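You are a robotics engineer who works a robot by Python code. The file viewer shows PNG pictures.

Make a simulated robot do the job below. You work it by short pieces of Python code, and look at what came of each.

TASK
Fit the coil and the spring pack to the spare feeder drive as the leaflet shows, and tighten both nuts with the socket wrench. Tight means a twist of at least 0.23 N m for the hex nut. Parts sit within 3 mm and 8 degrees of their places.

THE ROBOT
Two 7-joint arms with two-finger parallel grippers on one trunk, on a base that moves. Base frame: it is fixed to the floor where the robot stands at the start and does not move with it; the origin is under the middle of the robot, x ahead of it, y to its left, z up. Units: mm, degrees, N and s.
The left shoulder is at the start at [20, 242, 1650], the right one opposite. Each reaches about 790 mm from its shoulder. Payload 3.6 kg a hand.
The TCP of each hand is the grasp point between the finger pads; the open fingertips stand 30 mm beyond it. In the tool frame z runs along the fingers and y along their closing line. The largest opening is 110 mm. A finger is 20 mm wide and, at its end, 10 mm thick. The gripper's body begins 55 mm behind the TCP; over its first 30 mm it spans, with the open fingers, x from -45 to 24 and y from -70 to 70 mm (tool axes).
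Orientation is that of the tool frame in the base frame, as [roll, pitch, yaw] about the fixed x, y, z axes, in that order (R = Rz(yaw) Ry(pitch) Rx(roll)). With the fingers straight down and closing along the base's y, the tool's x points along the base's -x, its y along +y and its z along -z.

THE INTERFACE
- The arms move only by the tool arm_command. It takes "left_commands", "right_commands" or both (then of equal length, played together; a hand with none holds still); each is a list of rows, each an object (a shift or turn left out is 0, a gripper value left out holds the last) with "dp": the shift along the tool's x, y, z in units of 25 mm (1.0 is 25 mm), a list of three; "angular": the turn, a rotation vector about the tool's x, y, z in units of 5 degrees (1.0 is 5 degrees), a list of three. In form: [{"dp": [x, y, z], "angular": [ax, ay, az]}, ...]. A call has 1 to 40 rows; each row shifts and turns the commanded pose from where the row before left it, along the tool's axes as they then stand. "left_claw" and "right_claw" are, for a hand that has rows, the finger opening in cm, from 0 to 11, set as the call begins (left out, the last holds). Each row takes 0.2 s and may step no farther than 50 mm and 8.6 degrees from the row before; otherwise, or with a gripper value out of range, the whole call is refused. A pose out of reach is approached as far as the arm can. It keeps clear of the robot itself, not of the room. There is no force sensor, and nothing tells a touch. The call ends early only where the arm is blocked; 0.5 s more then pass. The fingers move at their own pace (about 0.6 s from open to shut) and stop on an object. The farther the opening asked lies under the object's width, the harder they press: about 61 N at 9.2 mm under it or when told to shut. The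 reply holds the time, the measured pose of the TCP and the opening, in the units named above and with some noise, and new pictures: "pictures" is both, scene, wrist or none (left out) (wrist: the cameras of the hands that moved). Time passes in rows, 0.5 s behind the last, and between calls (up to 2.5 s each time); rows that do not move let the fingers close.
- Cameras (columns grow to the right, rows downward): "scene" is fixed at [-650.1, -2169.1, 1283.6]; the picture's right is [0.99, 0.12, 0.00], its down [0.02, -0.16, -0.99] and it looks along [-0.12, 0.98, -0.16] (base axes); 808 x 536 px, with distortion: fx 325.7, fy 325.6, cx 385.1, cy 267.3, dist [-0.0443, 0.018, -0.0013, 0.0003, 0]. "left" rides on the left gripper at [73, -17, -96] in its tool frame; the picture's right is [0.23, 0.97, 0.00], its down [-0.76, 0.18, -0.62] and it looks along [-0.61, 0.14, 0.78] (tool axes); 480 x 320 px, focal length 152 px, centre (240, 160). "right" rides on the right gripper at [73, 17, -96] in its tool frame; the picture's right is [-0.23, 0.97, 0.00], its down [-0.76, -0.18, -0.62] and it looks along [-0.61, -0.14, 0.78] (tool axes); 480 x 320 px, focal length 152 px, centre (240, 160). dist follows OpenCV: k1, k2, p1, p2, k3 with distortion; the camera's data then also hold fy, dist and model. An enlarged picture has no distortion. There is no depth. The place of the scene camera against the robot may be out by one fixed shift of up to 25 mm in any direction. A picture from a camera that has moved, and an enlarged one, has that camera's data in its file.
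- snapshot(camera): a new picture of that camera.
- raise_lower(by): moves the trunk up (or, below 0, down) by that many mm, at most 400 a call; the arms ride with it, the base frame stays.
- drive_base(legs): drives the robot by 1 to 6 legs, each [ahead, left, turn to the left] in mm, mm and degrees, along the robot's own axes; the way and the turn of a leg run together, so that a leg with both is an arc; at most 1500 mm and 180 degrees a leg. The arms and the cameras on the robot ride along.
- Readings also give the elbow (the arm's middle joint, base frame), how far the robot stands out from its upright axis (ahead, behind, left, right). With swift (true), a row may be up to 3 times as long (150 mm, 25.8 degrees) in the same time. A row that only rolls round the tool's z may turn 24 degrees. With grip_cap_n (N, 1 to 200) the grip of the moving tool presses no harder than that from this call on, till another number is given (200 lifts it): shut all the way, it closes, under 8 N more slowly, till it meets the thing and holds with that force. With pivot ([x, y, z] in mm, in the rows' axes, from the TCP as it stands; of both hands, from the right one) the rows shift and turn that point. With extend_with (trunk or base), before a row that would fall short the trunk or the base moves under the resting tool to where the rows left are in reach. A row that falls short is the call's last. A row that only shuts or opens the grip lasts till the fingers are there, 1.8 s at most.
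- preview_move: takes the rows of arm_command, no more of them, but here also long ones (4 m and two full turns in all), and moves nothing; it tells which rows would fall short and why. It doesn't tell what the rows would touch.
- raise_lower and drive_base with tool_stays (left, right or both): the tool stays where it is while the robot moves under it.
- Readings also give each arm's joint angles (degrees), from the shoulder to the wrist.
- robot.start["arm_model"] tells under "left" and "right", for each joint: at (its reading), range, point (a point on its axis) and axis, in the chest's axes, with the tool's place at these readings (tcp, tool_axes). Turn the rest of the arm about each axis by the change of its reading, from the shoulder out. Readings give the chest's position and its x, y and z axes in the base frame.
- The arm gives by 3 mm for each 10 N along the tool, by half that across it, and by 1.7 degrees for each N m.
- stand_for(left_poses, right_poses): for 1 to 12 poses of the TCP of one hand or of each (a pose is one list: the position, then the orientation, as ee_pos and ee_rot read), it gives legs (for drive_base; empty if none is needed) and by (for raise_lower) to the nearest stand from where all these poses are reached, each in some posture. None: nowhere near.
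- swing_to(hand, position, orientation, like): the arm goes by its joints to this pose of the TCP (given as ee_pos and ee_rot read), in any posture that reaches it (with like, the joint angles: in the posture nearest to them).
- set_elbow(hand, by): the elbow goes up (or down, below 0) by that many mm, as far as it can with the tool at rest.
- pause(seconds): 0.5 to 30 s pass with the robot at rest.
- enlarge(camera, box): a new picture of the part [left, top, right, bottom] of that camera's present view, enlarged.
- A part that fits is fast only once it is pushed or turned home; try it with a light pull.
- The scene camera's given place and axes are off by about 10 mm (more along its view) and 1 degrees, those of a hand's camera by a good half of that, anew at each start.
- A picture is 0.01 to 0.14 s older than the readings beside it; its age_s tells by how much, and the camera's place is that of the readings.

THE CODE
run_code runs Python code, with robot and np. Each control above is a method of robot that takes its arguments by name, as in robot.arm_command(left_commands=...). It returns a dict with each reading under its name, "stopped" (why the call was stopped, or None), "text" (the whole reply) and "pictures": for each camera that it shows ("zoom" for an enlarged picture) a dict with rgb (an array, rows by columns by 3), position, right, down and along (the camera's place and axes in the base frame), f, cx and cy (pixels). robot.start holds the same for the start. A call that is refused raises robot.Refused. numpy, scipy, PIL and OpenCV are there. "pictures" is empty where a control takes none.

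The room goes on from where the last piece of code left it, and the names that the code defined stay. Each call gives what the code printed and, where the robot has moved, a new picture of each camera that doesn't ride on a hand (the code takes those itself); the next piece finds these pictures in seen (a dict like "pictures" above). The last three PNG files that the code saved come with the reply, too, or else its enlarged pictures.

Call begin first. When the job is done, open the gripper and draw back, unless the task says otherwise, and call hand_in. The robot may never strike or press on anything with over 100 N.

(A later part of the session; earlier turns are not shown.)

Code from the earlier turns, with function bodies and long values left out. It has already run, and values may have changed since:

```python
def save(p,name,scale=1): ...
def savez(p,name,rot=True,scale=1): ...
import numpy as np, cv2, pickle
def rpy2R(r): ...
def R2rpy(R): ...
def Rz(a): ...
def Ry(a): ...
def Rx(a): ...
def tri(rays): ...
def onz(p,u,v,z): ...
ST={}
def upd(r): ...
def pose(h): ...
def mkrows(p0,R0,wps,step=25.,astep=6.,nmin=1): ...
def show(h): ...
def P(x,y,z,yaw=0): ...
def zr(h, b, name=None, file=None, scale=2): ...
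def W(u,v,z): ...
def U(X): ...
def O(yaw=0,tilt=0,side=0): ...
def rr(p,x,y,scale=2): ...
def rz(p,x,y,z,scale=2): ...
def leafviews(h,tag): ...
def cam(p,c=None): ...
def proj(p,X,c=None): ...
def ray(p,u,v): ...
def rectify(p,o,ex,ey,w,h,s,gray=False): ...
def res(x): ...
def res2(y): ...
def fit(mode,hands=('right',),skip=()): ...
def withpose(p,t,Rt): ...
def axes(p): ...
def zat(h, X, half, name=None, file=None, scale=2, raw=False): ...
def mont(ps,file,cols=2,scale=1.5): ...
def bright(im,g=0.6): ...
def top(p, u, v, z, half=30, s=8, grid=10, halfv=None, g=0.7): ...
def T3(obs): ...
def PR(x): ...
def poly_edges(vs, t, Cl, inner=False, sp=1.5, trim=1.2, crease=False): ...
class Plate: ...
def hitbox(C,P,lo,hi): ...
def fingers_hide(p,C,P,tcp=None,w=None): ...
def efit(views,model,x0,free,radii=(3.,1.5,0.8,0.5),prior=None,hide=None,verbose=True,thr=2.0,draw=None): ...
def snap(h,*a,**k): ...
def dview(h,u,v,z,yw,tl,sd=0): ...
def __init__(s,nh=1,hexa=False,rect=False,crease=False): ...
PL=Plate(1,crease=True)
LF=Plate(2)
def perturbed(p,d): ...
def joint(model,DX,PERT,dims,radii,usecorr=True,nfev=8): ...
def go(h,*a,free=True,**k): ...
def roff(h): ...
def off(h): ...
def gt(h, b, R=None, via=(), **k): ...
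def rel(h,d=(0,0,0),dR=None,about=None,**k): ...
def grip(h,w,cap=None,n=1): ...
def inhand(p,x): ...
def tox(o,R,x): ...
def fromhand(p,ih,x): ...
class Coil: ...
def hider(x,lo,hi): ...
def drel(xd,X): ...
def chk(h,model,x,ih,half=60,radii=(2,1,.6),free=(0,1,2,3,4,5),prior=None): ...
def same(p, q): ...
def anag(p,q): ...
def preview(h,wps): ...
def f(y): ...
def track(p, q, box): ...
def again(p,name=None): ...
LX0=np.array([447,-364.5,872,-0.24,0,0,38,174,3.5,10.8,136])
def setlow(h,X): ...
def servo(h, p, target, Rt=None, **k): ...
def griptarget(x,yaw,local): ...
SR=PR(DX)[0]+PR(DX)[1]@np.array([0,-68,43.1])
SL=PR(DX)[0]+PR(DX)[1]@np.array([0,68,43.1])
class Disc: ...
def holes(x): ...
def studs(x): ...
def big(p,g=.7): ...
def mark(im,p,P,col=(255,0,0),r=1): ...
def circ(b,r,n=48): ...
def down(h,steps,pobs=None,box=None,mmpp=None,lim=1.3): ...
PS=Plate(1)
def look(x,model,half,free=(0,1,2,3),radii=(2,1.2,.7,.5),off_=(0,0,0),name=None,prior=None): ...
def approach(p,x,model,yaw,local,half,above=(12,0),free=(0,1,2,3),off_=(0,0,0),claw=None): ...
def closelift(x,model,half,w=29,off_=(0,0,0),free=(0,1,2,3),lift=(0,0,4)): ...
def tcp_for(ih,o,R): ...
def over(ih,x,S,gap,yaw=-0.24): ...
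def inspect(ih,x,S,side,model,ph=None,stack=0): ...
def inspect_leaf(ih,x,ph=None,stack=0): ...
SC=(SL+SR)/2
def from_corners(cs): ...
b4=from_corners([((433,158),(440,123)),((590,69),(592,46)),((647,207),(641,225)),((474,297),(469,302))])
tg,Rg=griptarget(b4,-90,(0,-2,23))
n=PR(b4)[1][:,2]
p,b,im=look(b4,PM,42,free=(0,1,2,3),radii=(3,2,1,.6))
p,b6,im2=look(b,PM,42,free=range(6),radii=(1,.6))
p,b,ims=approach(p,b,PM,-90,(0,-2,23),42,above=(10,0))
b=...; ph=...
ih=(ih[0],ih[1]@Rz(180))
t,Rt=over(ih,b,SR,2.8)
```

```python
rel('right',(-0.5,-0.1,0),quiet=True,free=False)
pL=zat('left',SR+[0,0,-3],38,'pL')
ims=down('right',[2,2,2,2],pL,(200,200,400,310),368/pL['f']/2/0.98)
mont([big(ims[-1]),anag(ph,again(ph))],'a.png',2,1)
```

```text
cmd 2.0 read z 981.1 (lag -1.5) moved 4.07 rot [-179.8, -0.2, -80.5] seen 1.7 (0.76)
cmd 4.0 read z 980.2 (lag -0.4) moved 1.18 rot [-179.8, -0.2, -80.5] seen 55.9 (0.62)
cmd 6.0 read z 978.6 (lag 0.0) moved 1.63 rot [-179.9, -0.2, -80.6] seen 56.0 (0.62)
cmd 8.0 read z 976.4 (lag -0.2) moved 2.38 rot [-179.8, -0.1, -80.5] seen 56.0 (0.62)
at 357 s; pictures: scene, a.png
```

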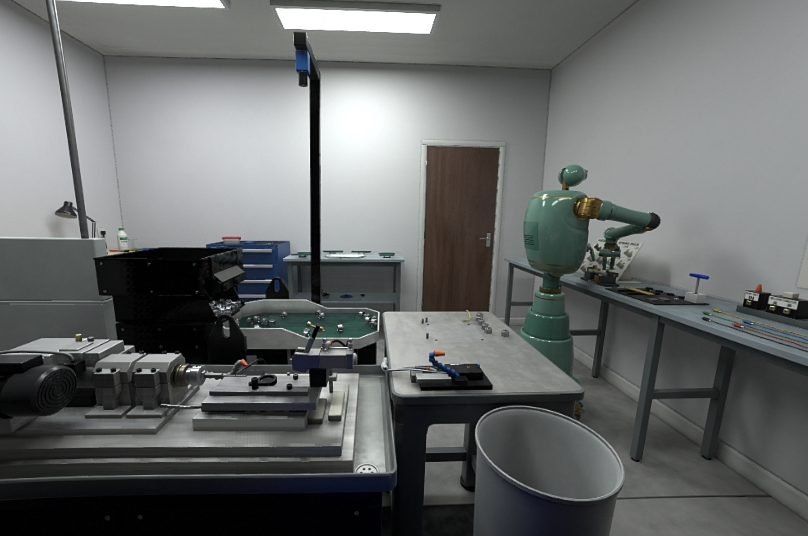

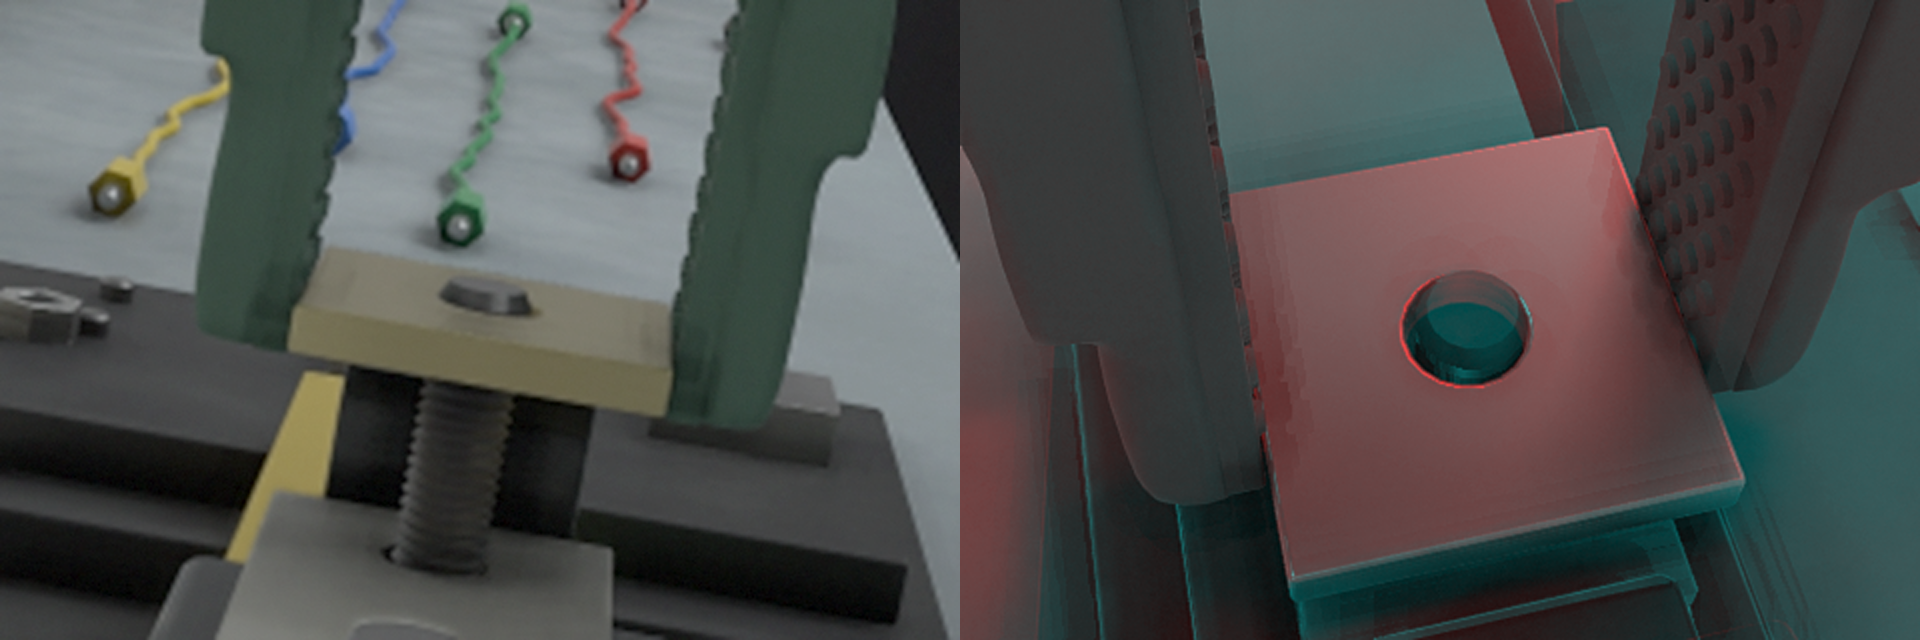

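```python
down('right',[5,4,4,8])
grip('right',48)
rel('right',(0,0,55),step=15,quiet=True)
p,xx,im0=look(np.r_[U(SR)[:2],928.5,-0.24,0,0,38,38,4.2,10.8,0],PL,60,radii=(1.5,1,.6))
gt('right',(503.5,-348,935),O(89.76),via=[((500,-200,1008),None),((503.5,-348,990),None)],claw=47,settle=1)
LX0[:4]=[503.5,-333,872.3,-0.24]
p,yl,im=look(LX0,LF,130,radii=(3,2,1,.6),off_=(0,-10,0))
p,yl,ims=approach(p,yl,LF,90,(0,-15,23),110,off_=(0,-25,0))
ih=inhand(p,yl)
if abs(ih[0][1])<1.5 and abs(ih[0][2]-23)<1.2:
    ph,yl,ih,an=closelift(yl,LF,100,off_=(0,-25,0)); ims.append(an)
mont([im0]+ims,'a.png',2,.8)
```

```text
cmd 5.0 read z 970.4 (lag -1.2) moved 6.10 rot [-179.8, -0.2, -80.5]
cmd 9.0 read z 968.7 (lag 1.1) moved 2.20 rot [-179.8, -0.2, -80.5]
cmd 13.0 read z 962.9 (lag -0.7) moved 5.85 rot [-179.9, -0.2, -80.5]
cmd 21.0 read z 954.0 (lag -1.6) moved 8.90 rot [-179.8, -0.2, -80.6]
right w 48.0 pos [489.49 -96.46 954.9 ] t 361.6
[489.25 -96.29 930.11  -0.45   0.     0.  ] n [118] med 0.06
right at [ 555.5 -256.6  935. ] [-179.9, -0.2, -80.5] err [-0.86 -3.22  0.16] [-0.17  0.05 -0.29] w 47.2 q [76.5, 56.1, -107.7, 112.3, 89.3, -77.2, -5.1]
[ 504.06 -332.84  871.76   -0.23    0.      0.  ] n [155] med 0.09
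[ 503.71 -332.68  872.24   -0.22    0.      0.  ] n [93] med 0.04
  inhand [-15.16   0.79  34.39] rot err [-0.29 -0.01 -0.26] [72.7, 54.1, -107.7, 108.1, 86.0, -73.2, -7.8]
[ 504.21 -333.39  872.3    -0.25    0.      0.  ] n [89] med 0.03
  inhand [-13.98  -0.6   22.75] rot err [ 0.24 -0.01 -0.25] [71.3, 52.9, -108.0, 106.7, 84.6, -72.5, -7.4]
right w 36.5 pos [ 503.49 -347.61  895.2 ] t 369.1
[ 503.22 -333.01  871.84   -0.69    0.      0.  ] n [62] med 0.03
  inhand [-14.24   0.24  23.12]
  w 36.5
at 370 s; pictures: scene, a.png
```

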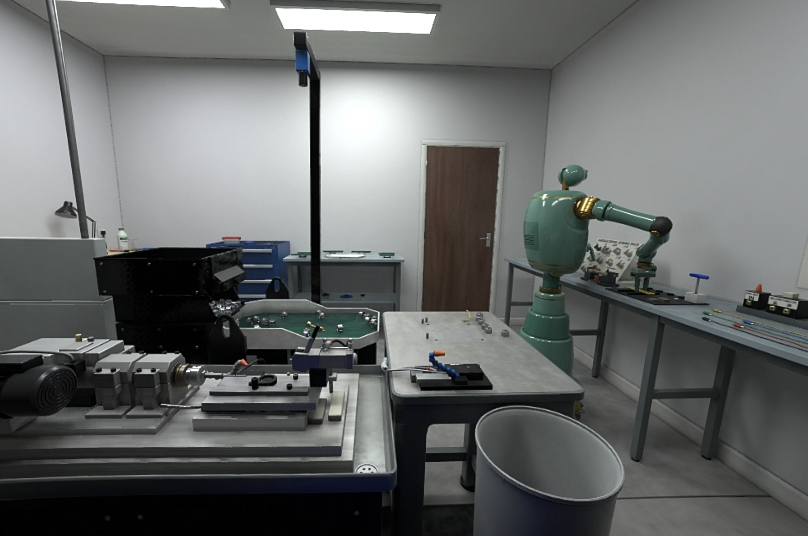

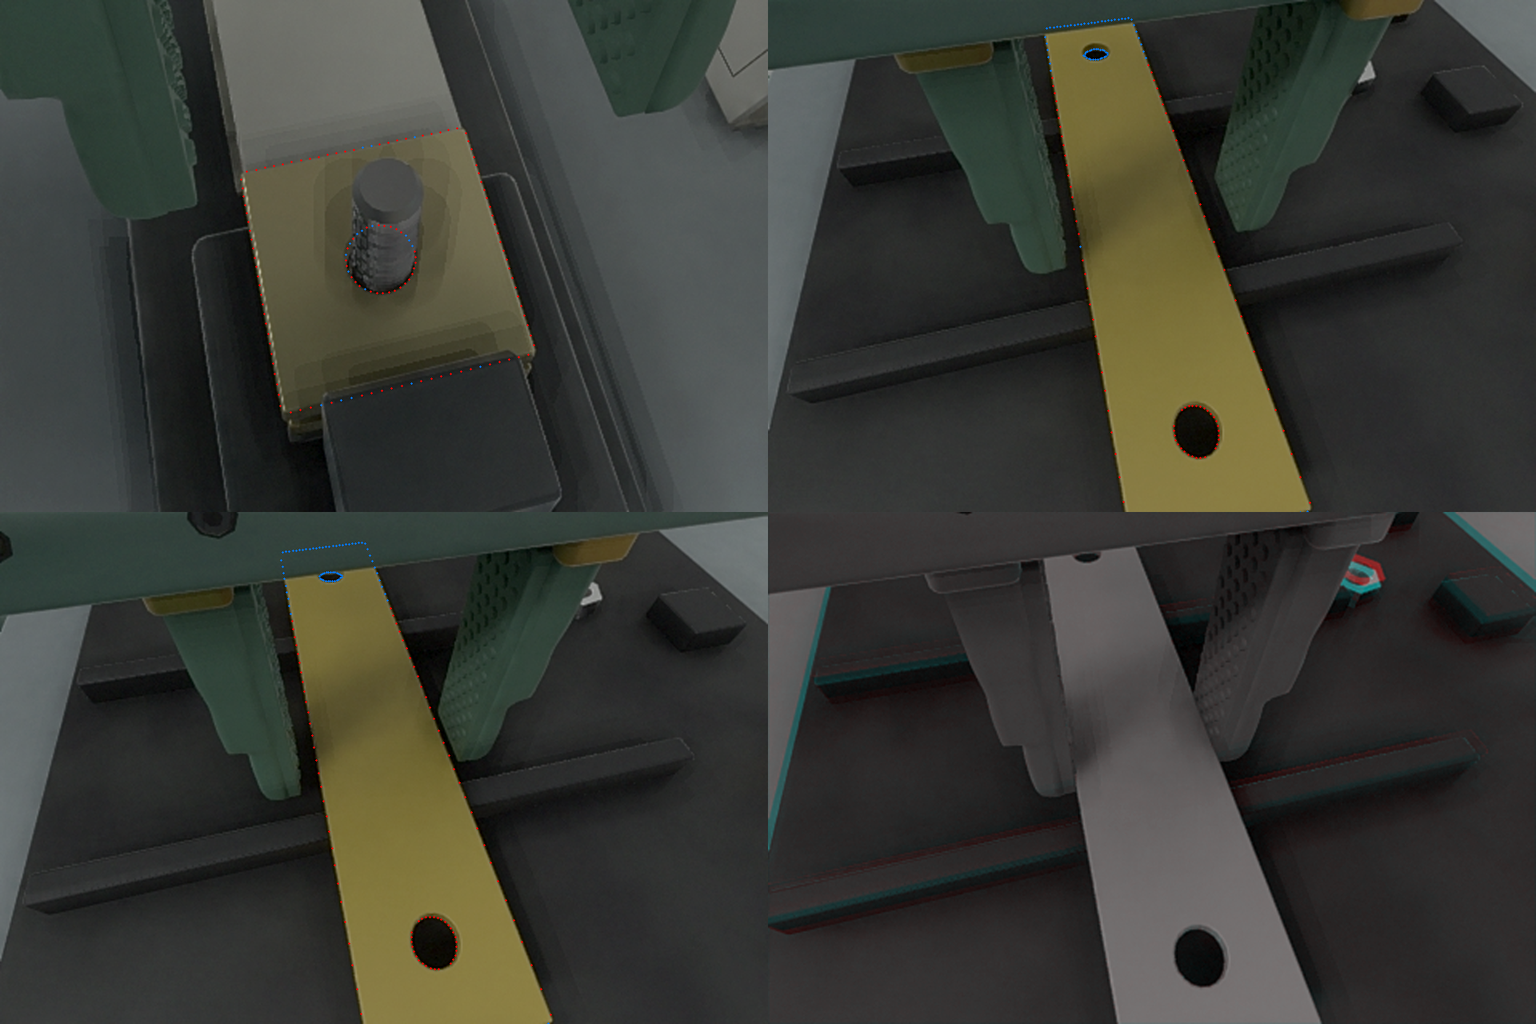

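```python
rel('right',(0,0,102),step=10,quiet=True); print(ST['right_grip_width'])
t,Rt=over(ih,yl,SC,18)
gt('right',t,Rt,via=[((495,-260,1003),None)],step=15)
t,Rt=over(ih,yl,SC,3.2)
gt('right',t,Rt,step=5,settle=1)
pr,pL,xr=inspect_leaf(ih,yl,ph,stack=20)
```

```text
36.5
right at [492.5  43.7 999.5] [179.9, -0.1, -80.0] err [ 1.84 -1.55  0.55] [0.09 0.18 0.04] w 36.5 q [84.3, 5.4, -104.8, 96.8, 105.9, -90.4, 30.7]
right at [490.9  42.7 984.5] [179.9, -0.2, -79.9] err [ 0.31 -2.48  0.32] [-0.01  0.16  0.14] w 36.5 q [82.4, 5.0, -105.5, 95.5, 103.8, -89.3, 30.0]
left end: du(stud-hole) -0.39 gap 2.57  right cam holes [490.71  39.56 960.97] [490.32 -96.44 960.85]
at 378 s; pictures: scene, a.png
```

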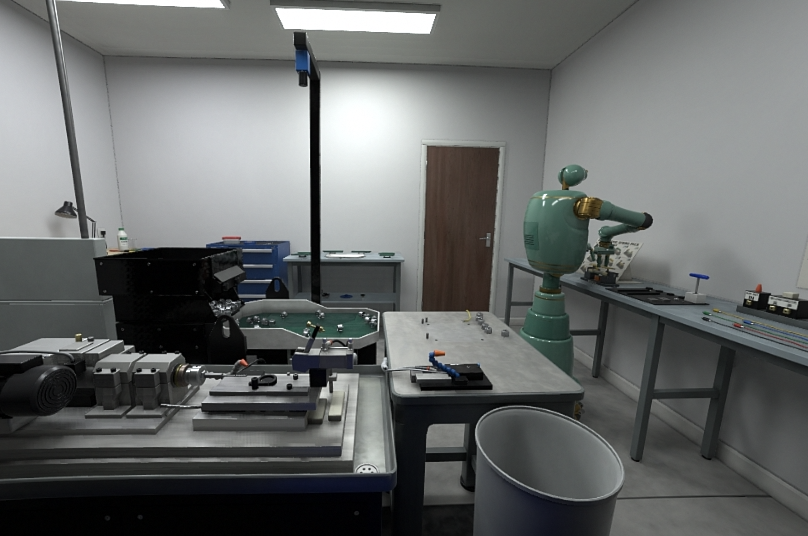

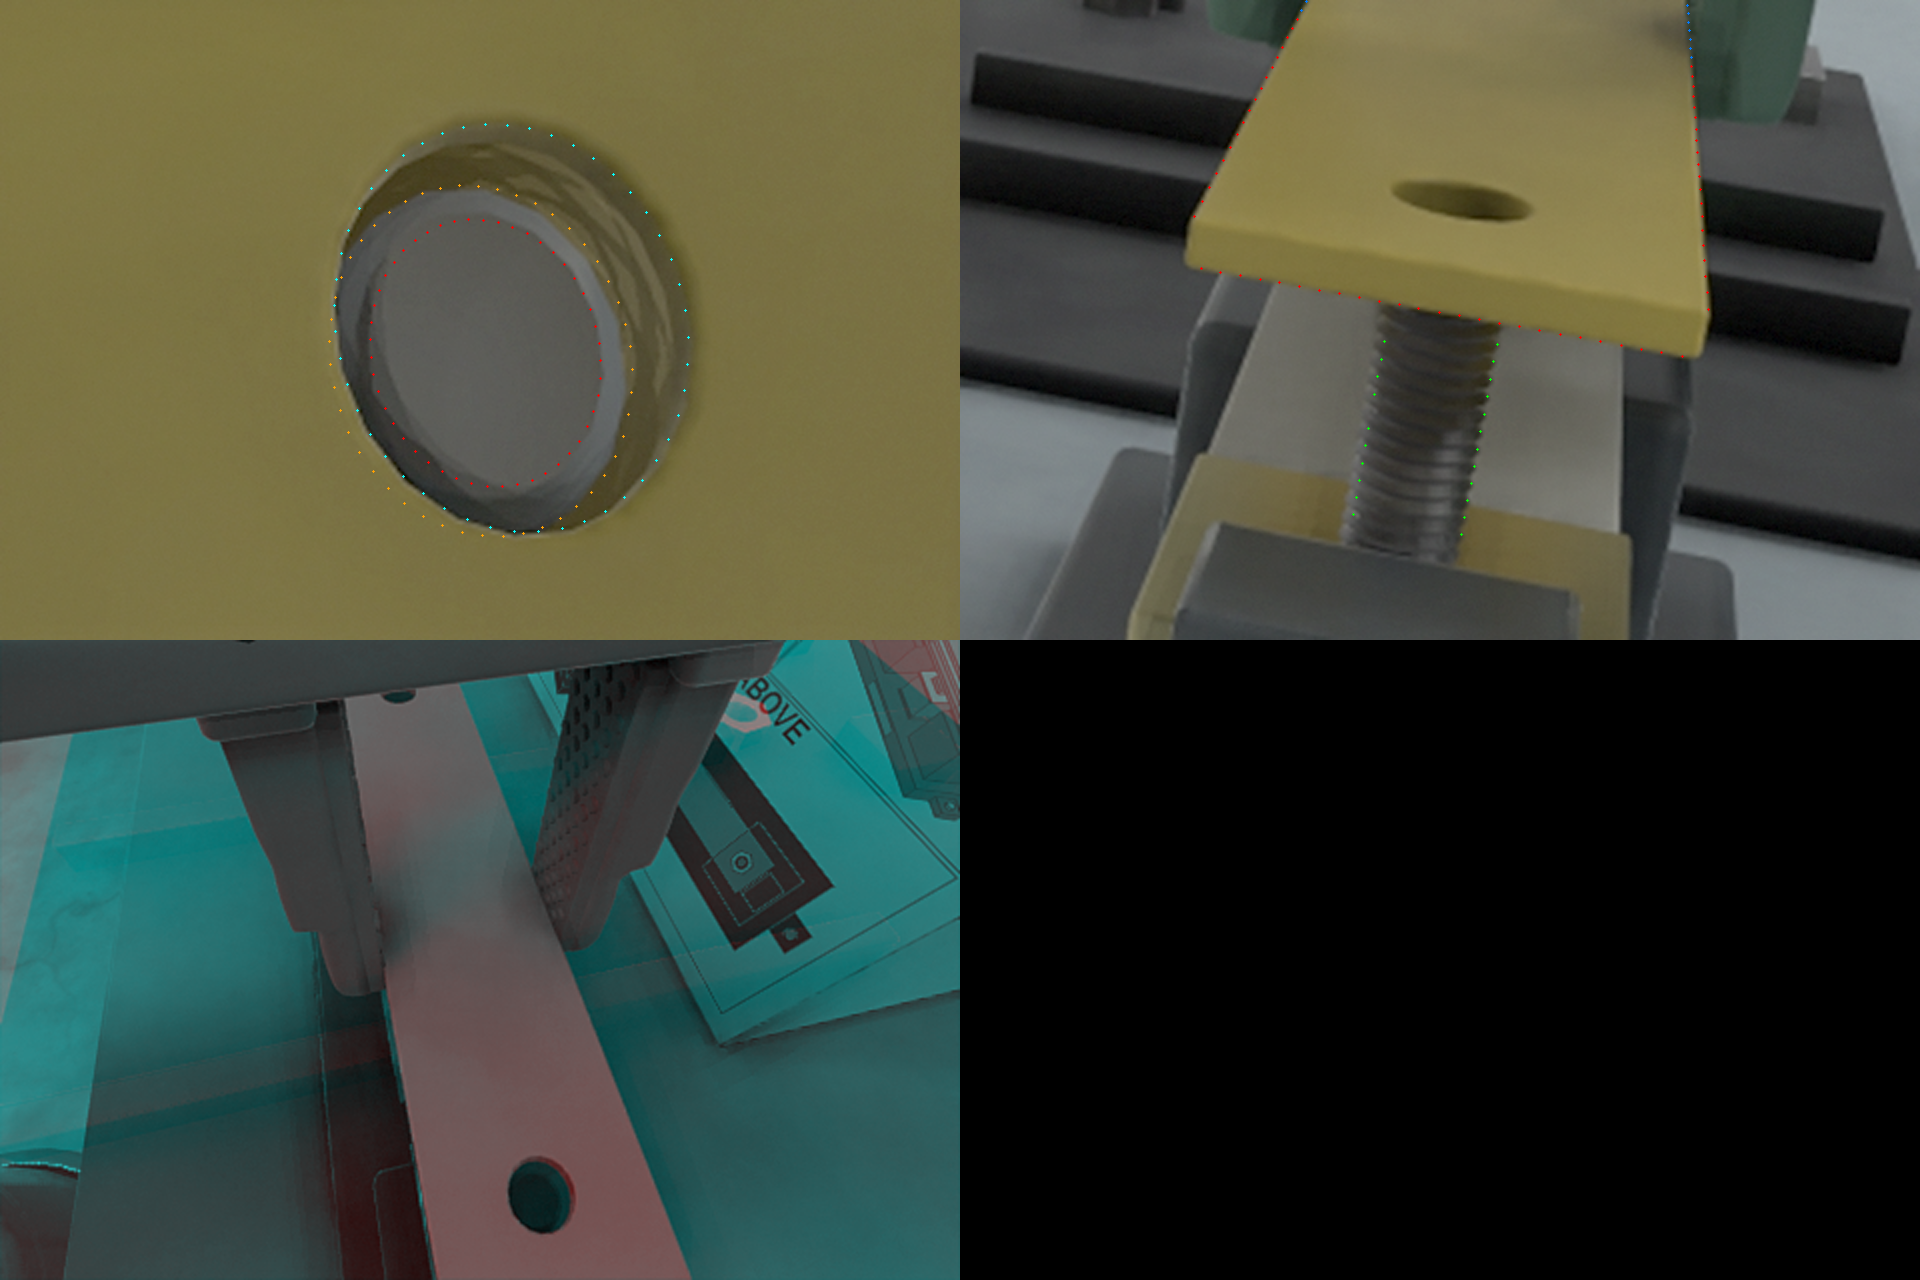

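```python
rel('right',(-0.15,0,-1),dR=Rz(0.1),about=PR(xr)[0],quiet=True,free=False)
pL=zat('left',SL+[0,0,-3],38,'pL')
ims=down('right',[2,2,2,2],pL,(190,180,400,320),235/pL['f']/2/0.95)
mont([big(ims[-1]),big(again(pr))],'a.png',2,1)
```

```text
cmd 2.0 read z 982.1 (lag 1.0) moved 2.72 rot [179.9, -0.2, -79.9] seen 2.0 (0.95)
cmd 4.0 read z 979.5 (lag 0.4) moved 2.91 rot [179.9, -0.2, -79.9] seen 3.5 (0.91)
cmd 6.0 read z 978.9 (lag 1.8) moved 1.18 rot [179.9, -0.2, -79.9] seen 5.1 (0.88)
cmd 8.0 read z 976.4 (lag 1.3) moved 2.52 rot [179.9, -0.2, -80.0] seen 5.1 (0.87)
not following
at 381 s; pictures: scene, a.png
```

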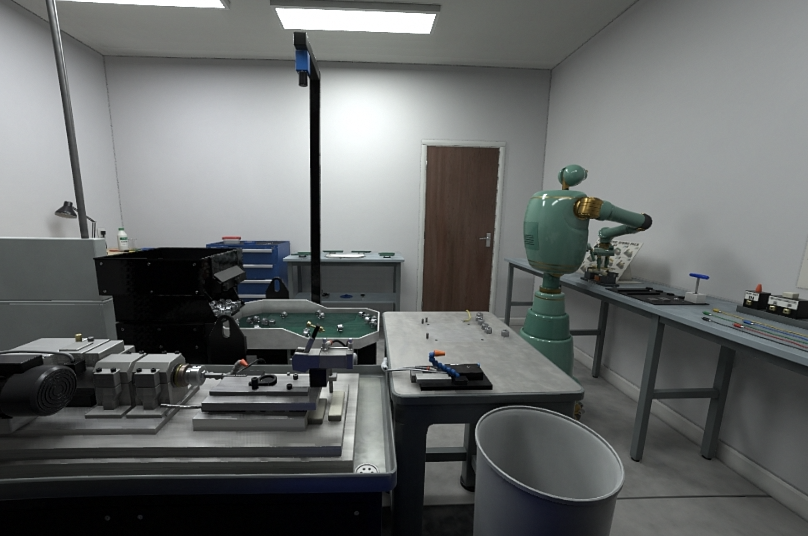

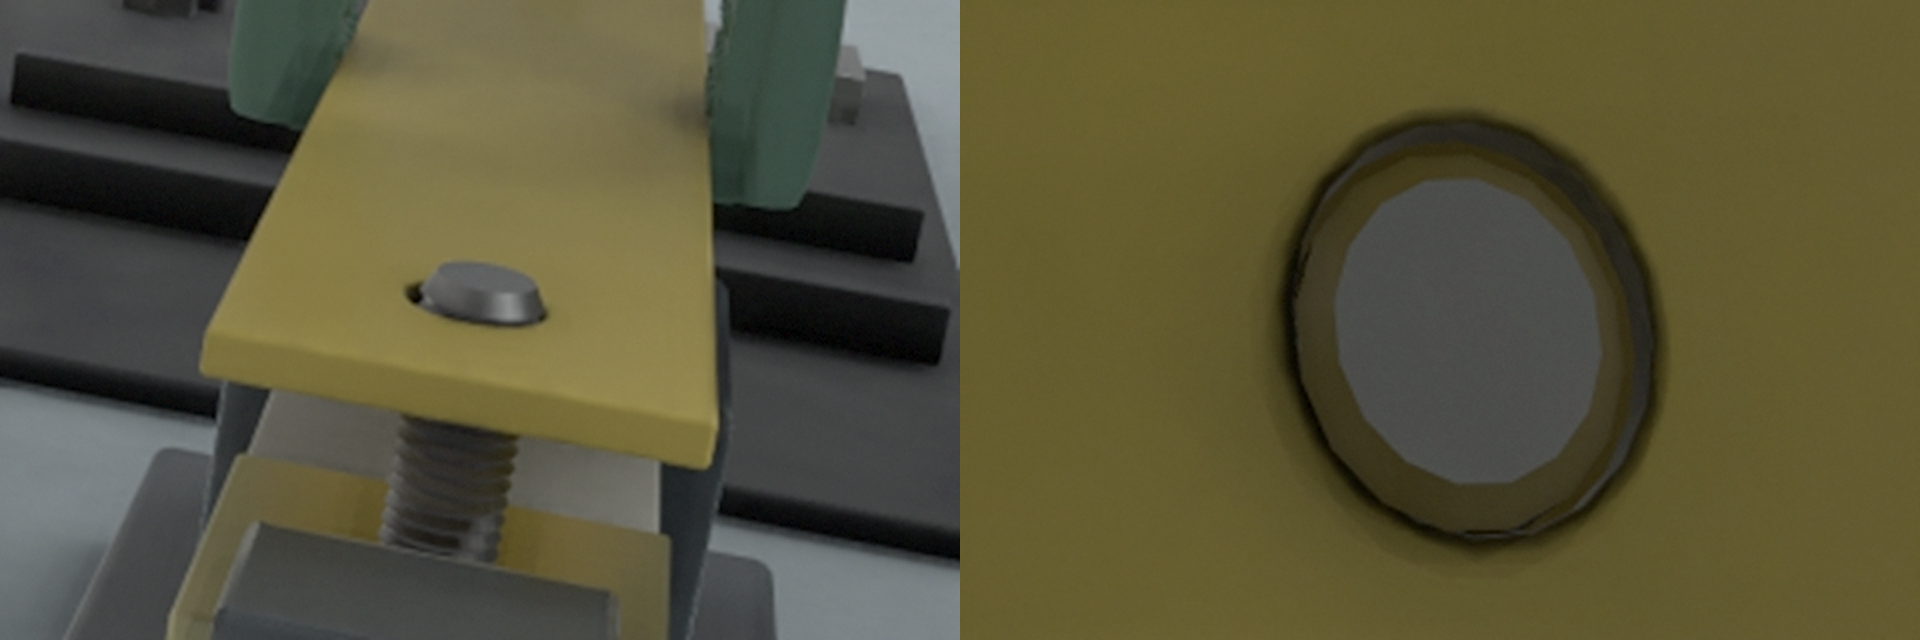

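```python
rel('right',(-0.3,0,-3),step=2,quiet=True,free=False)
down('right',[4,4,6])
down('right',[1.5,1.5,1.5,1.5])
a=big(zat('left',W(490,40,925),50))
rel('right',(0,0,1.2),quiet=True,free=False)
grip('right',48)
rel('right',(0,0,52),step=15,quiet=True)
a2=big(zat('right',W(490,-40,930),140))
gt('right',(501,-499,925),O(89.76),via=[((500,-200,1010),None),((501,-499,990),None)],claw=50,settle=1)
CL=np.array([501.5,-499,867,-0.24,0,0,38,38,10,10.8,0])
p,c,im=look(CL,PL,45,radii=(3,2,1,.6))
p,c2_,im2=look(c,PS,45,free=[8],radii=(2,1,.6))
mont([a,a2,im,im2],'a.png',2,.8)
```

```text
cmd 4.0 read z 968.1 (lag 0.0) moved 5.34 rot [179.9, -0.2, -80.0]
cmd 8.0 read z 965.0 (lag 0.9) moved 3.44 rot [179.9, -0.2, -79.9]
cmd 14.0 read z 957.5 (lag -0.6) moved 7.60 rot [179.9, -0.2, -79.9]
cmd 1.5 read z 957.0 (lag 0.4) moved 0.62 rot [179.9, -0.3, -80.2]
cmd 3.0 read z 957.0 (lag 1.9) moved 0.14 rot [180.0, -0.3, -80.2]
not following
right w 47.5 pos [489.87 -43.02 956.5 ] t 386.0
right at [ 579.9 -404.8  925. ] [180.0, 0.0, -80.2] err [-0.28 -2.42 -0.09] [0.01 0.18 0.01] w 49.6 q [72.8, 72.4, -104.5, 101.4, 94.5, -68.7, -37.1]
[ 501.82 -497.53  866.65    1.17    0.      0.  ] n [136] med 0.02
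[ 501.82 -497.53  866.65    1.17    0.      0.     38.     38.     11.38] n [113] med 0.02
at 392 s; pictures: scene, a.png
```

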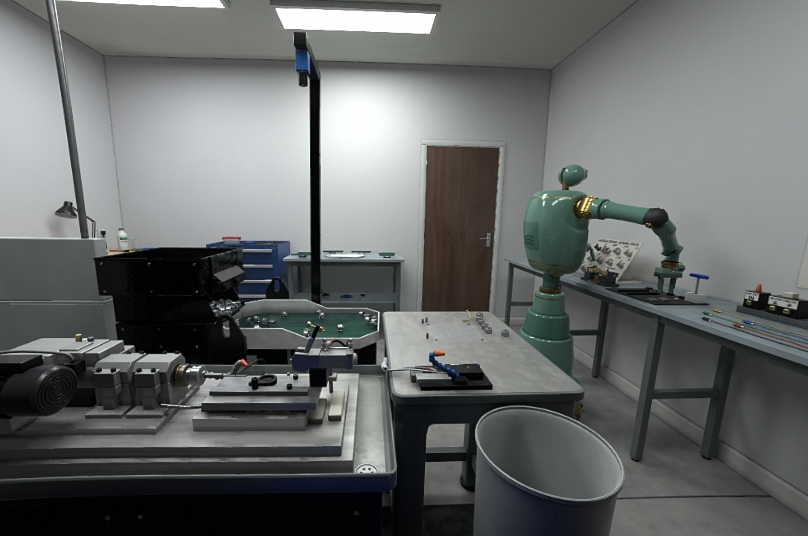

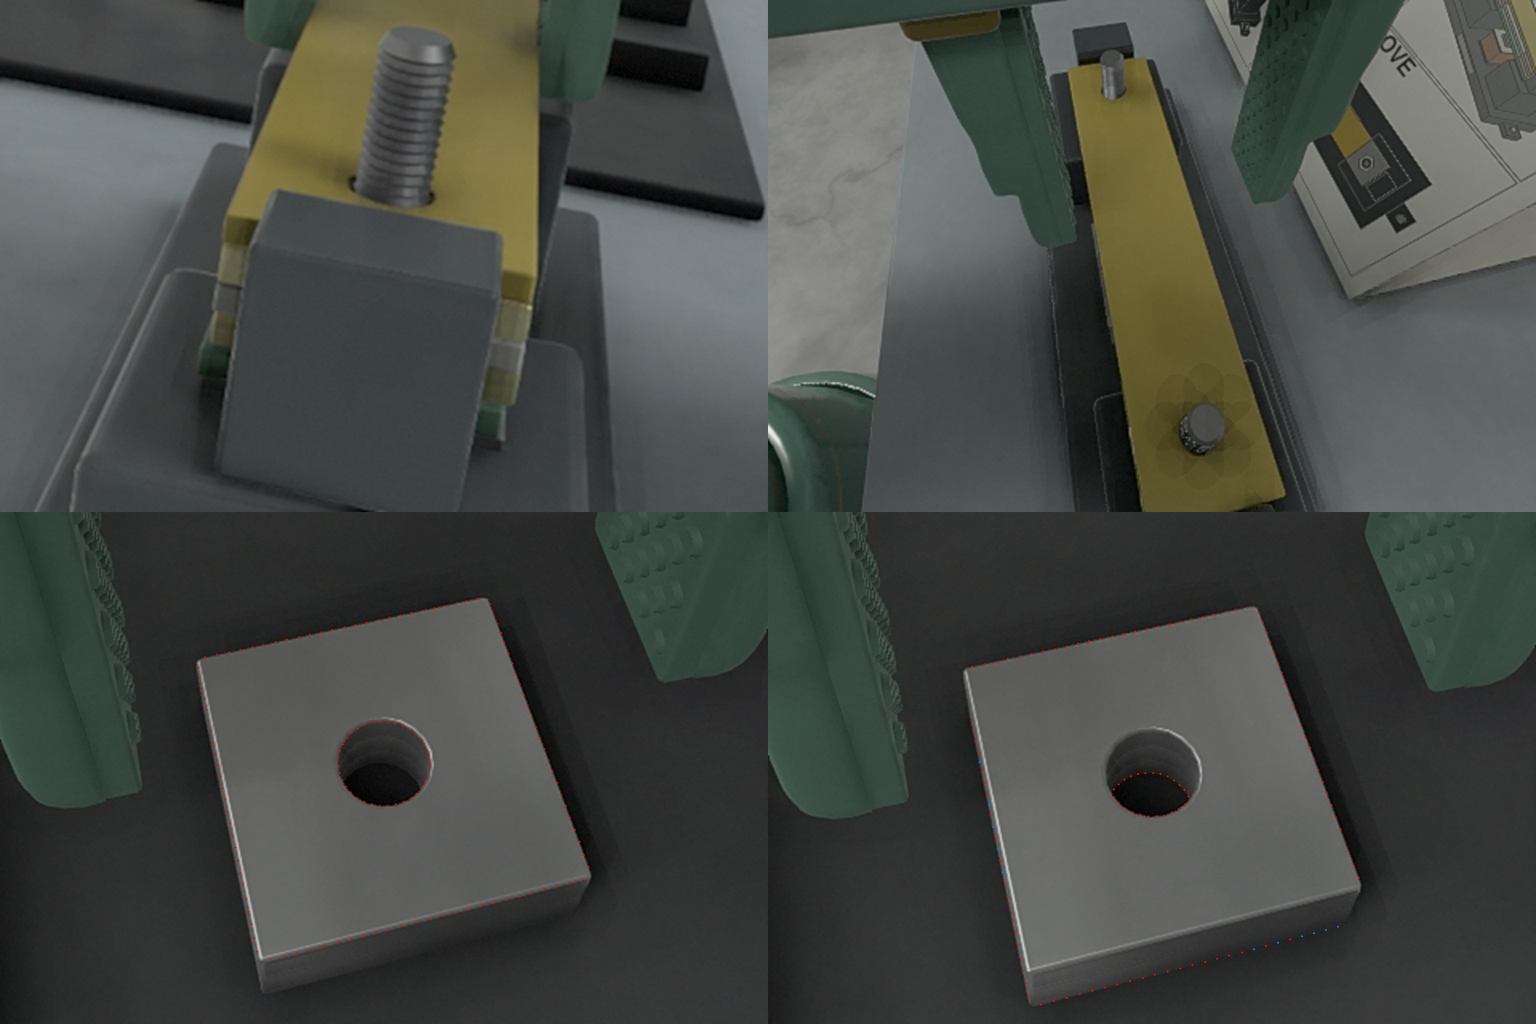

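```python
c[8]=11.4
p,c,ims=approach(p,c,PM,90,(0,0,21.5),42)
ih=inhand(p,c)
if abs(ih[0][1])<1.5 and abs(ih[0][2]-21.5)<1.2:
    ph,c,ih,an=closelift(c,PM,42); ims.append(an)
mont(ims,'a.png',2,.8)
```

```text
[ 501.93 -497.85  866.91    1.09    0.      0.  ] n [122] med 0.03
  inhand [-0.35  0.15 32.54] rot err [-0.06 -0.01 -0.14] [73.1, 69.7, -108.9, 98.2, 92.7, -63.4, -39.7]
[ 501.75 -497.46  867.26    1.05    0.      0.  ] n [120] med 0.03
  inhand [-0.33 -0.28 21.68] rot err [-0.08 -0.01 -0.16] [71.7, 68.7, -109.0, 96.7, 91.8, -61.7, -40.2]
right w 37.4 pos [ 500.98 -498.87  888.9 ] t 395.2
[ 501.55 -497.2   867.22    0.84    0.      0.  ] n [74] med 0.04
  inhand [-0.59  0.12 21.6 ]
  w 37.4
at 396 s; pictures: scene, a.png
```

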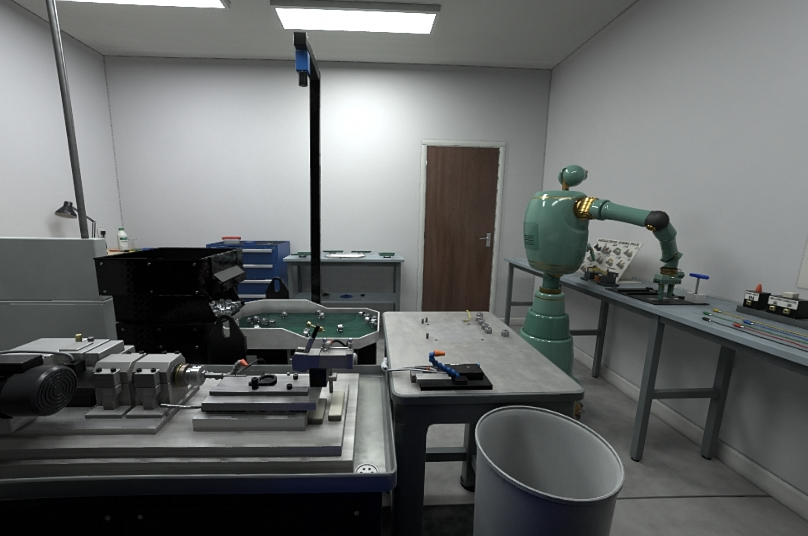

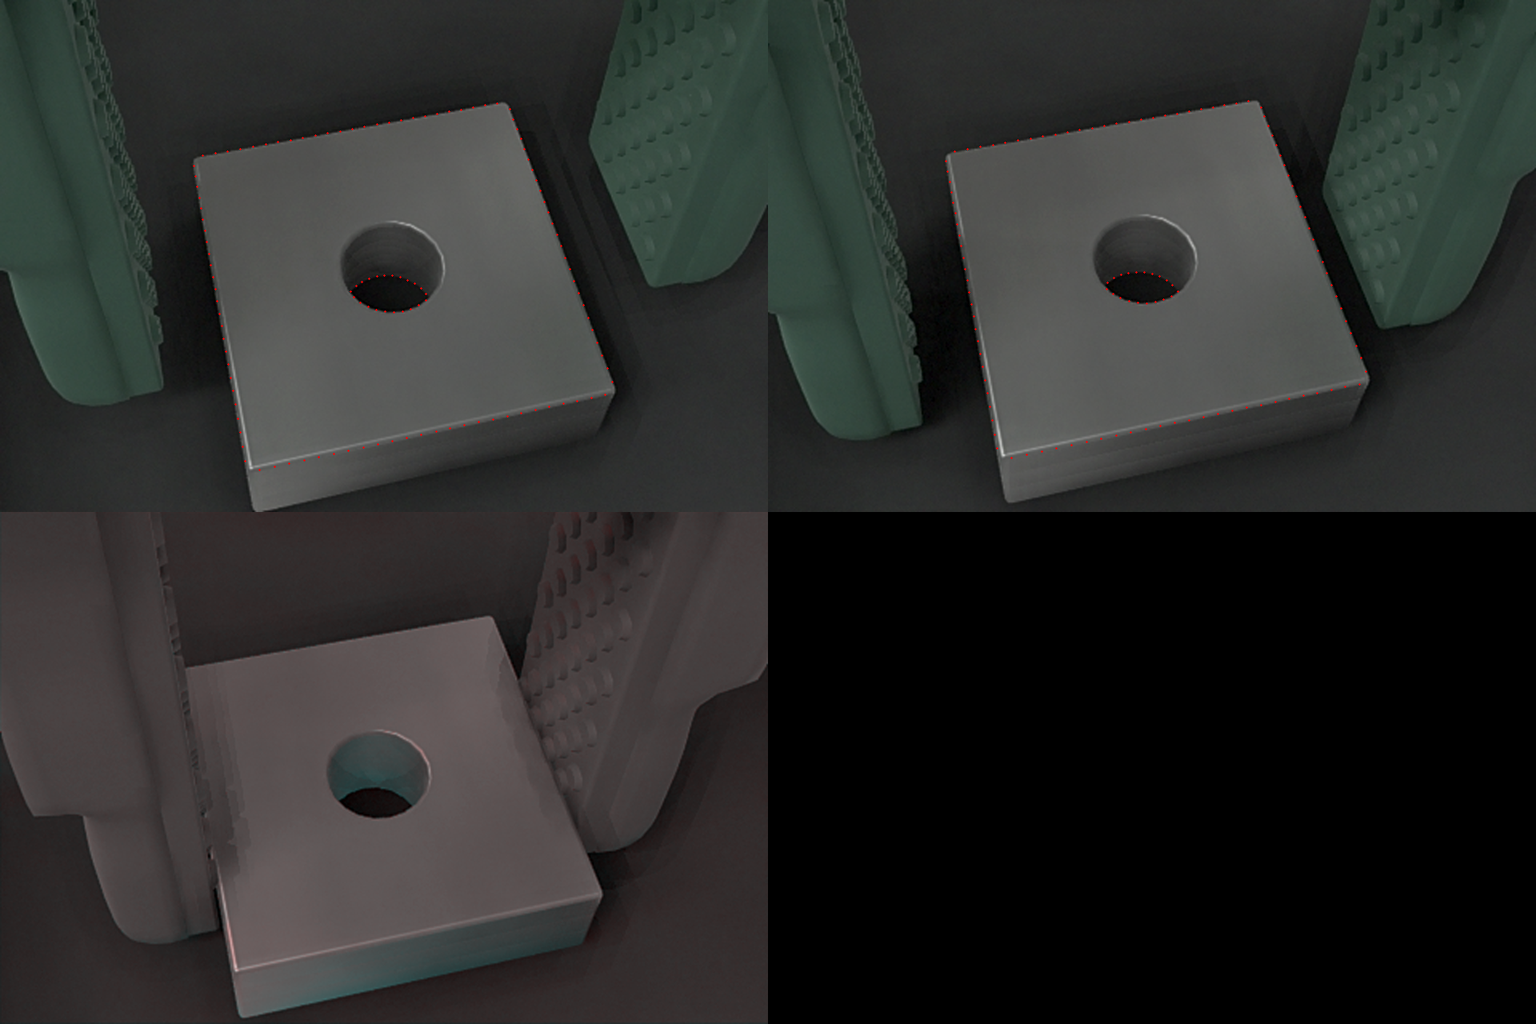

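```python
rel('right',(0,0,112),step=12,quiet=True); print(ST['right_grip_width'])
t,Rt=over(ih,c,SL,18)
gt('right',t,Rt,via=[((495,-260,1008),None)],step=18)
t,Rt=over(ih,c,SL,2.8)
gt('right',t,Rt,step=5,settle=1)
pr,pL,h,zs=inspect(ih,c,SL,1,PS,ph,stack=22)
```

```text
37.4
right at [ 476.   124.7 1005.1] [180.0, 0.5, -79.8] err [-0.62 -1.02 -0.27] [0.44 0.27 0.06] w 37.4 q [83.9, -9.3, -103.0, 81.1, 109.8, -91.9, 29.4]
right at [476.4 124.9 989.5] [-179.9, 0.5, -79.8] err [-0.31 -0.82 -0.74] [0.46 0.17 0.06] w 37.4 q [81.9, -9.6, -103.9, 79.7, 107.7, -90.7, 28.3]
left cam: du(stud-hole) -0.31 gap 2.28  right cam hole [490.62  40.3  967.97] nominal stud [490.46  39.45 954.2 ]
at 406 s; pictures: scene, a.png
```

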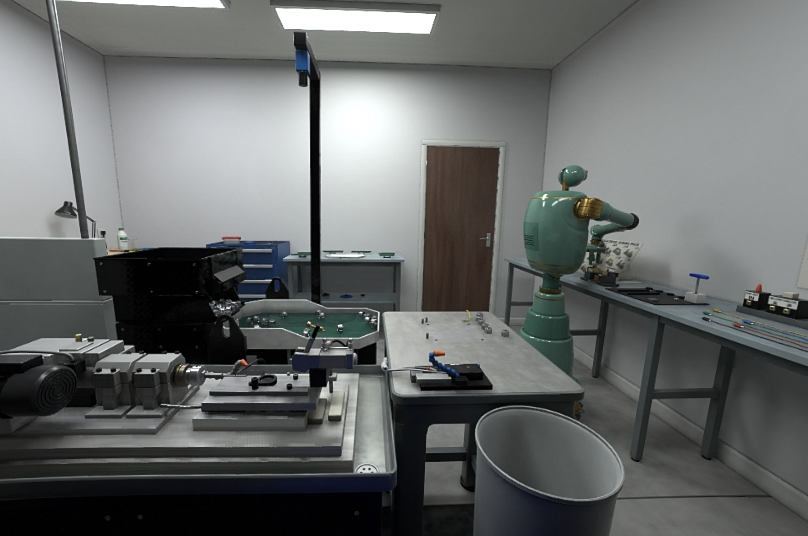

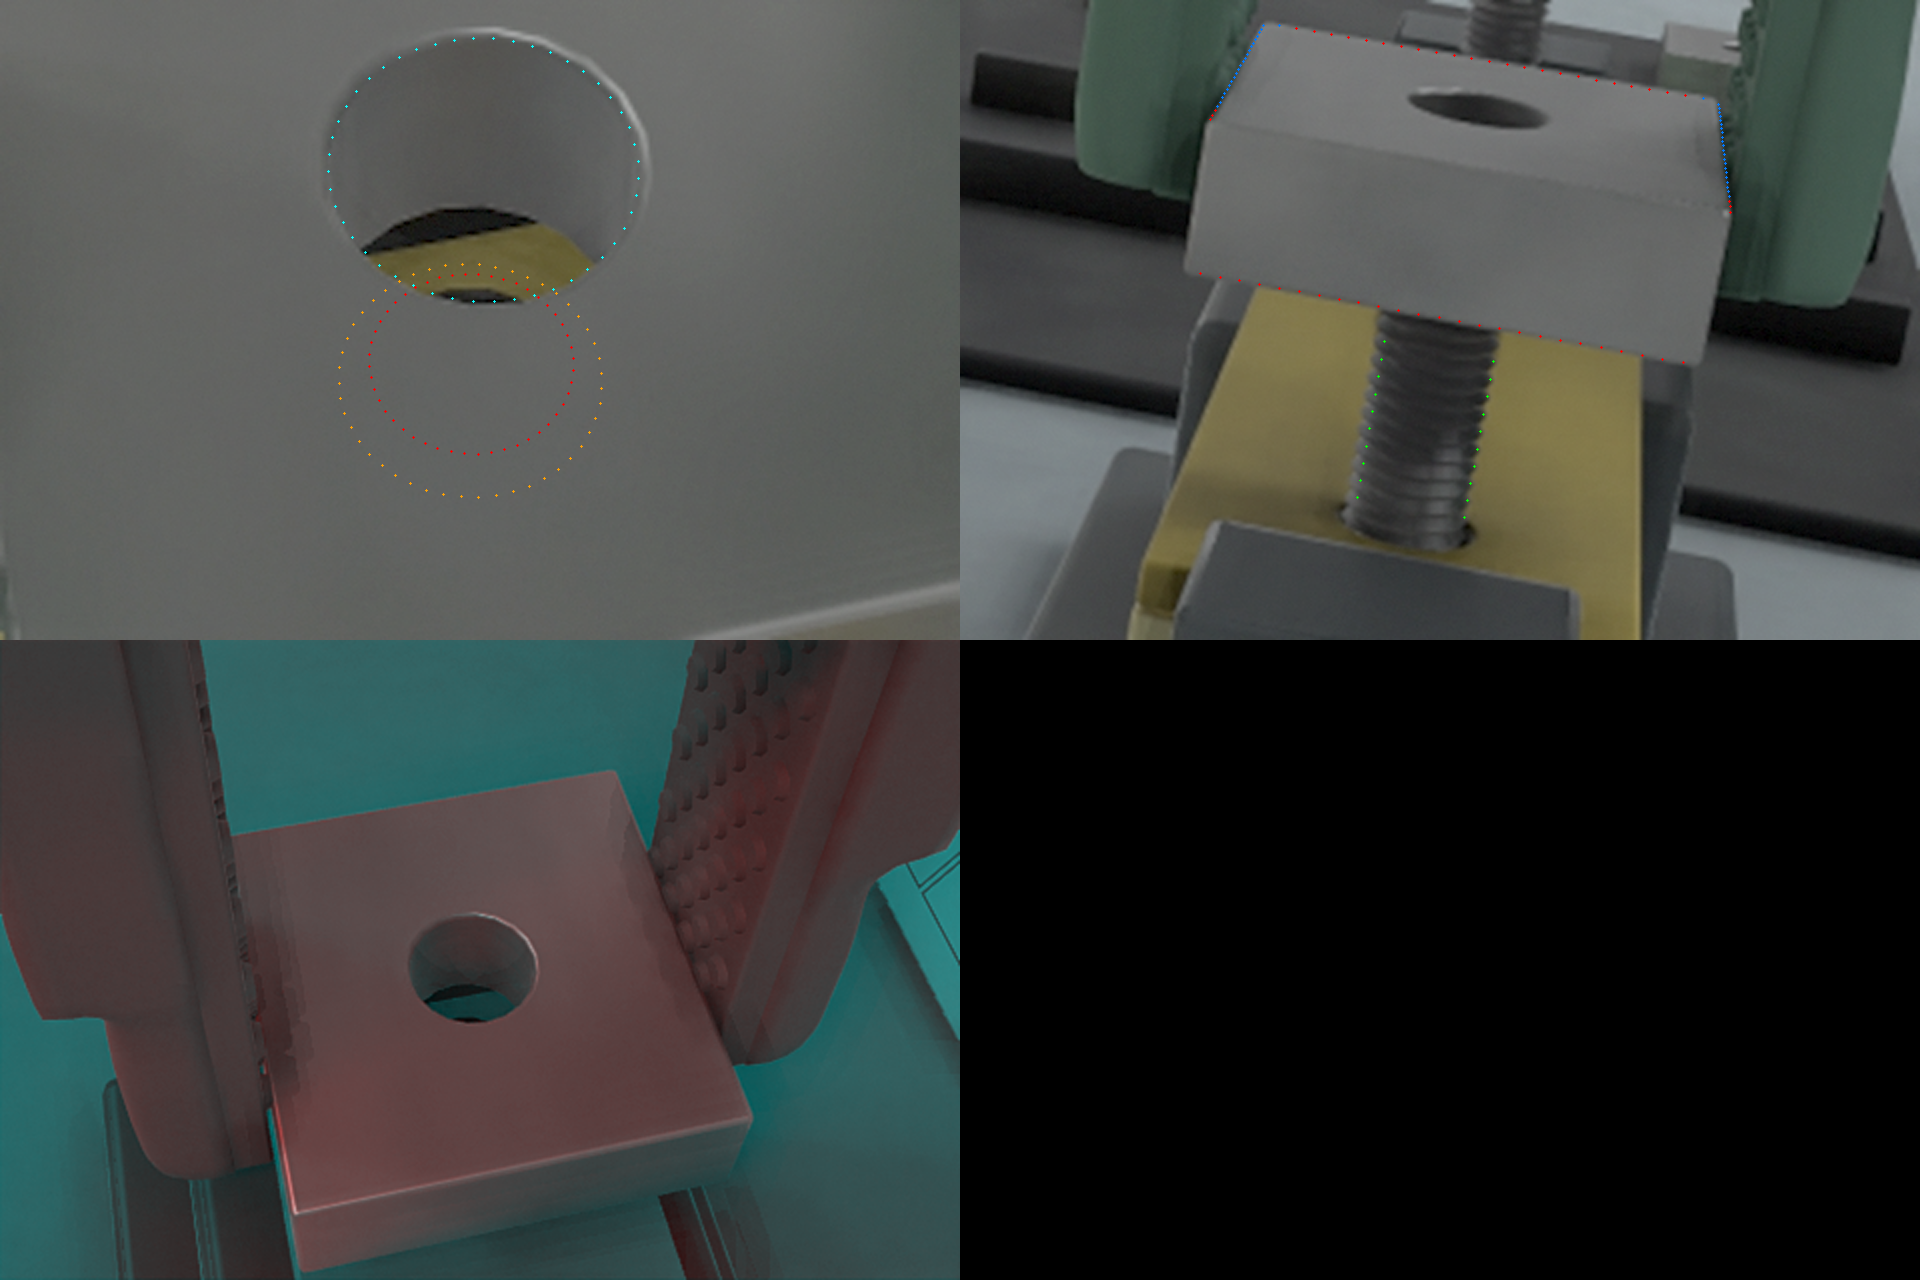

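```python
rel('right',(-0.15,-0.85,-1),quiet=True,free=False)
pr,pL,h,zs=inspect(ih,c,SL,1,PS,stack=22)
```

```text
left cam: du(stud-hole) 0.20 gap 1.49  right cam hole [490.15  39.41 967.6 ] nominal stud [490.46  39.45 954.2 ]
at 407 s; pictures: scene, a.png
```

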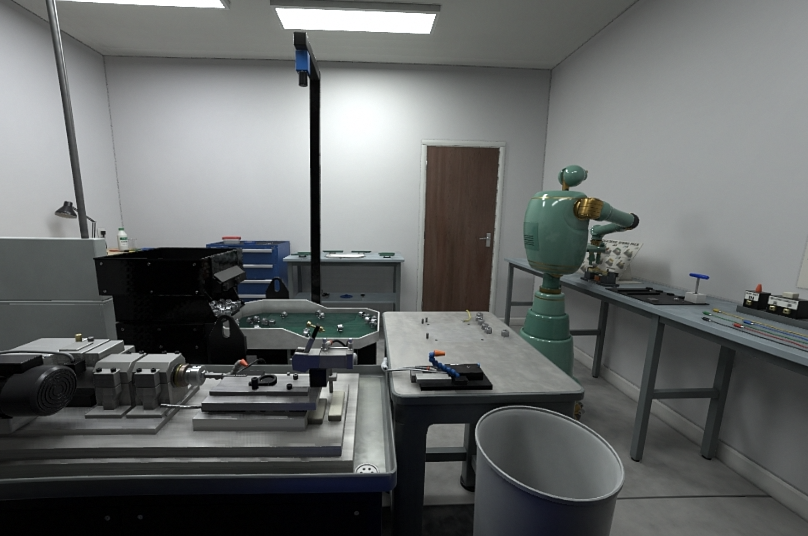

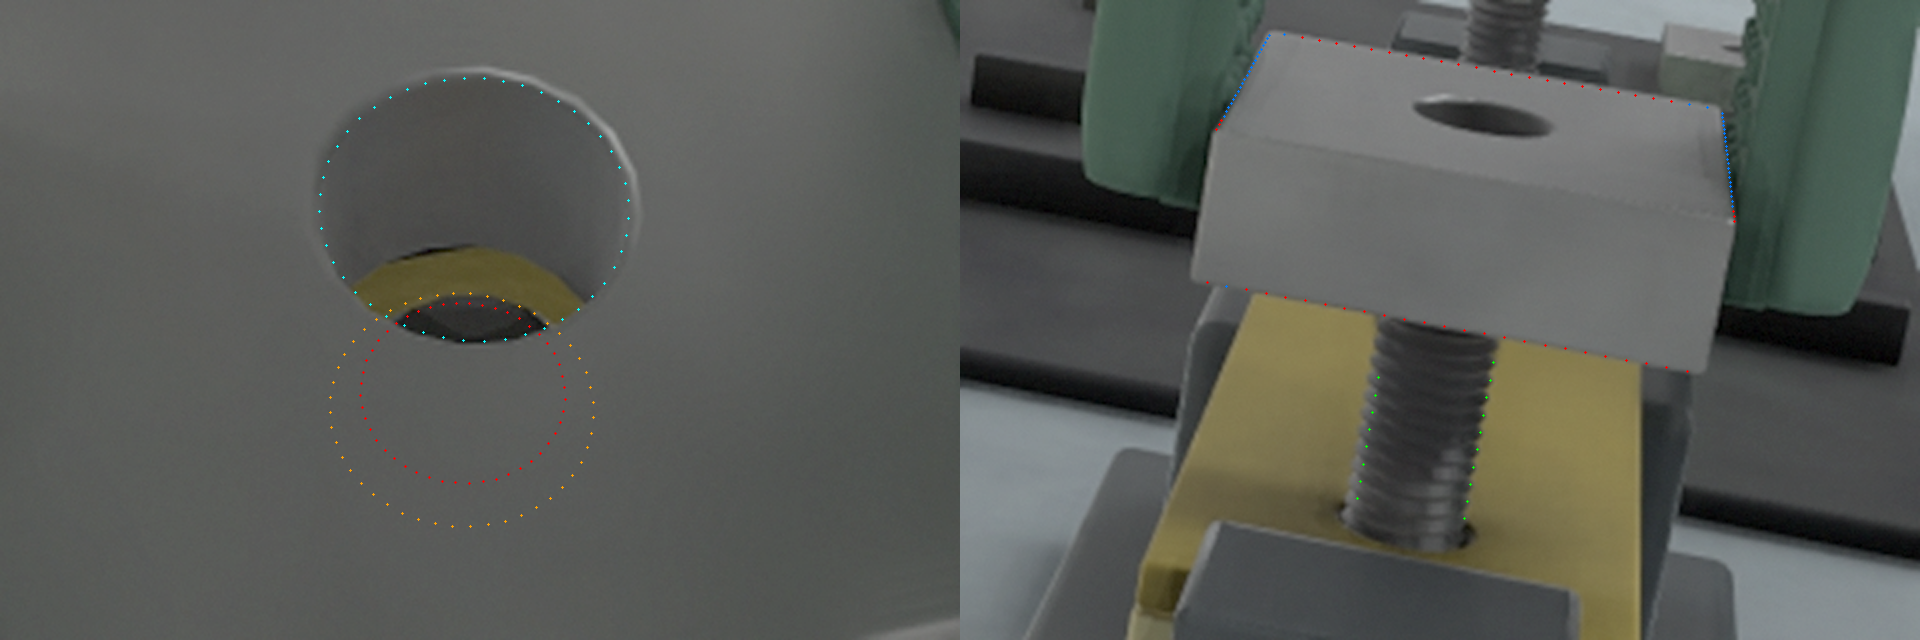

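```python
rel('right',(0.25,0,-0.5),quiet=True,free=False)
pL=zat('left',SL+[0,0,-3],38,'pL')
ims=down('right',[2,2,2,2],pL,(400,40,640,180),235/pL['f']/2/0.95)
mont([big(ims[-1]),anag(ph,again(ph))],'a.png',2,1)
```

```text
cmd 2.0 read z 986.7 (lag 0.3) moved 2.11 rot [-179.9, 0.5, -79.8] seen 1.6 (0.95)
cmd 4.0 read z 984.5 (lag 0.1) moved 2.46 rot [180.0, 0.5, -79.8] seen 3.2 (0.74)
cmd 6.0 read z 983.2 (lag 0.8) moved 1.78 rot [180.0, 0.5, -79.8] seen 5.2 (0.73)
cmd 8.0 read z 981.1 (lag 0.7) moved 2.14 rot [180.0, 0.5, -79.8] seen 7.1 (0.66)
at 410 s; pictures: scene, a.png
```

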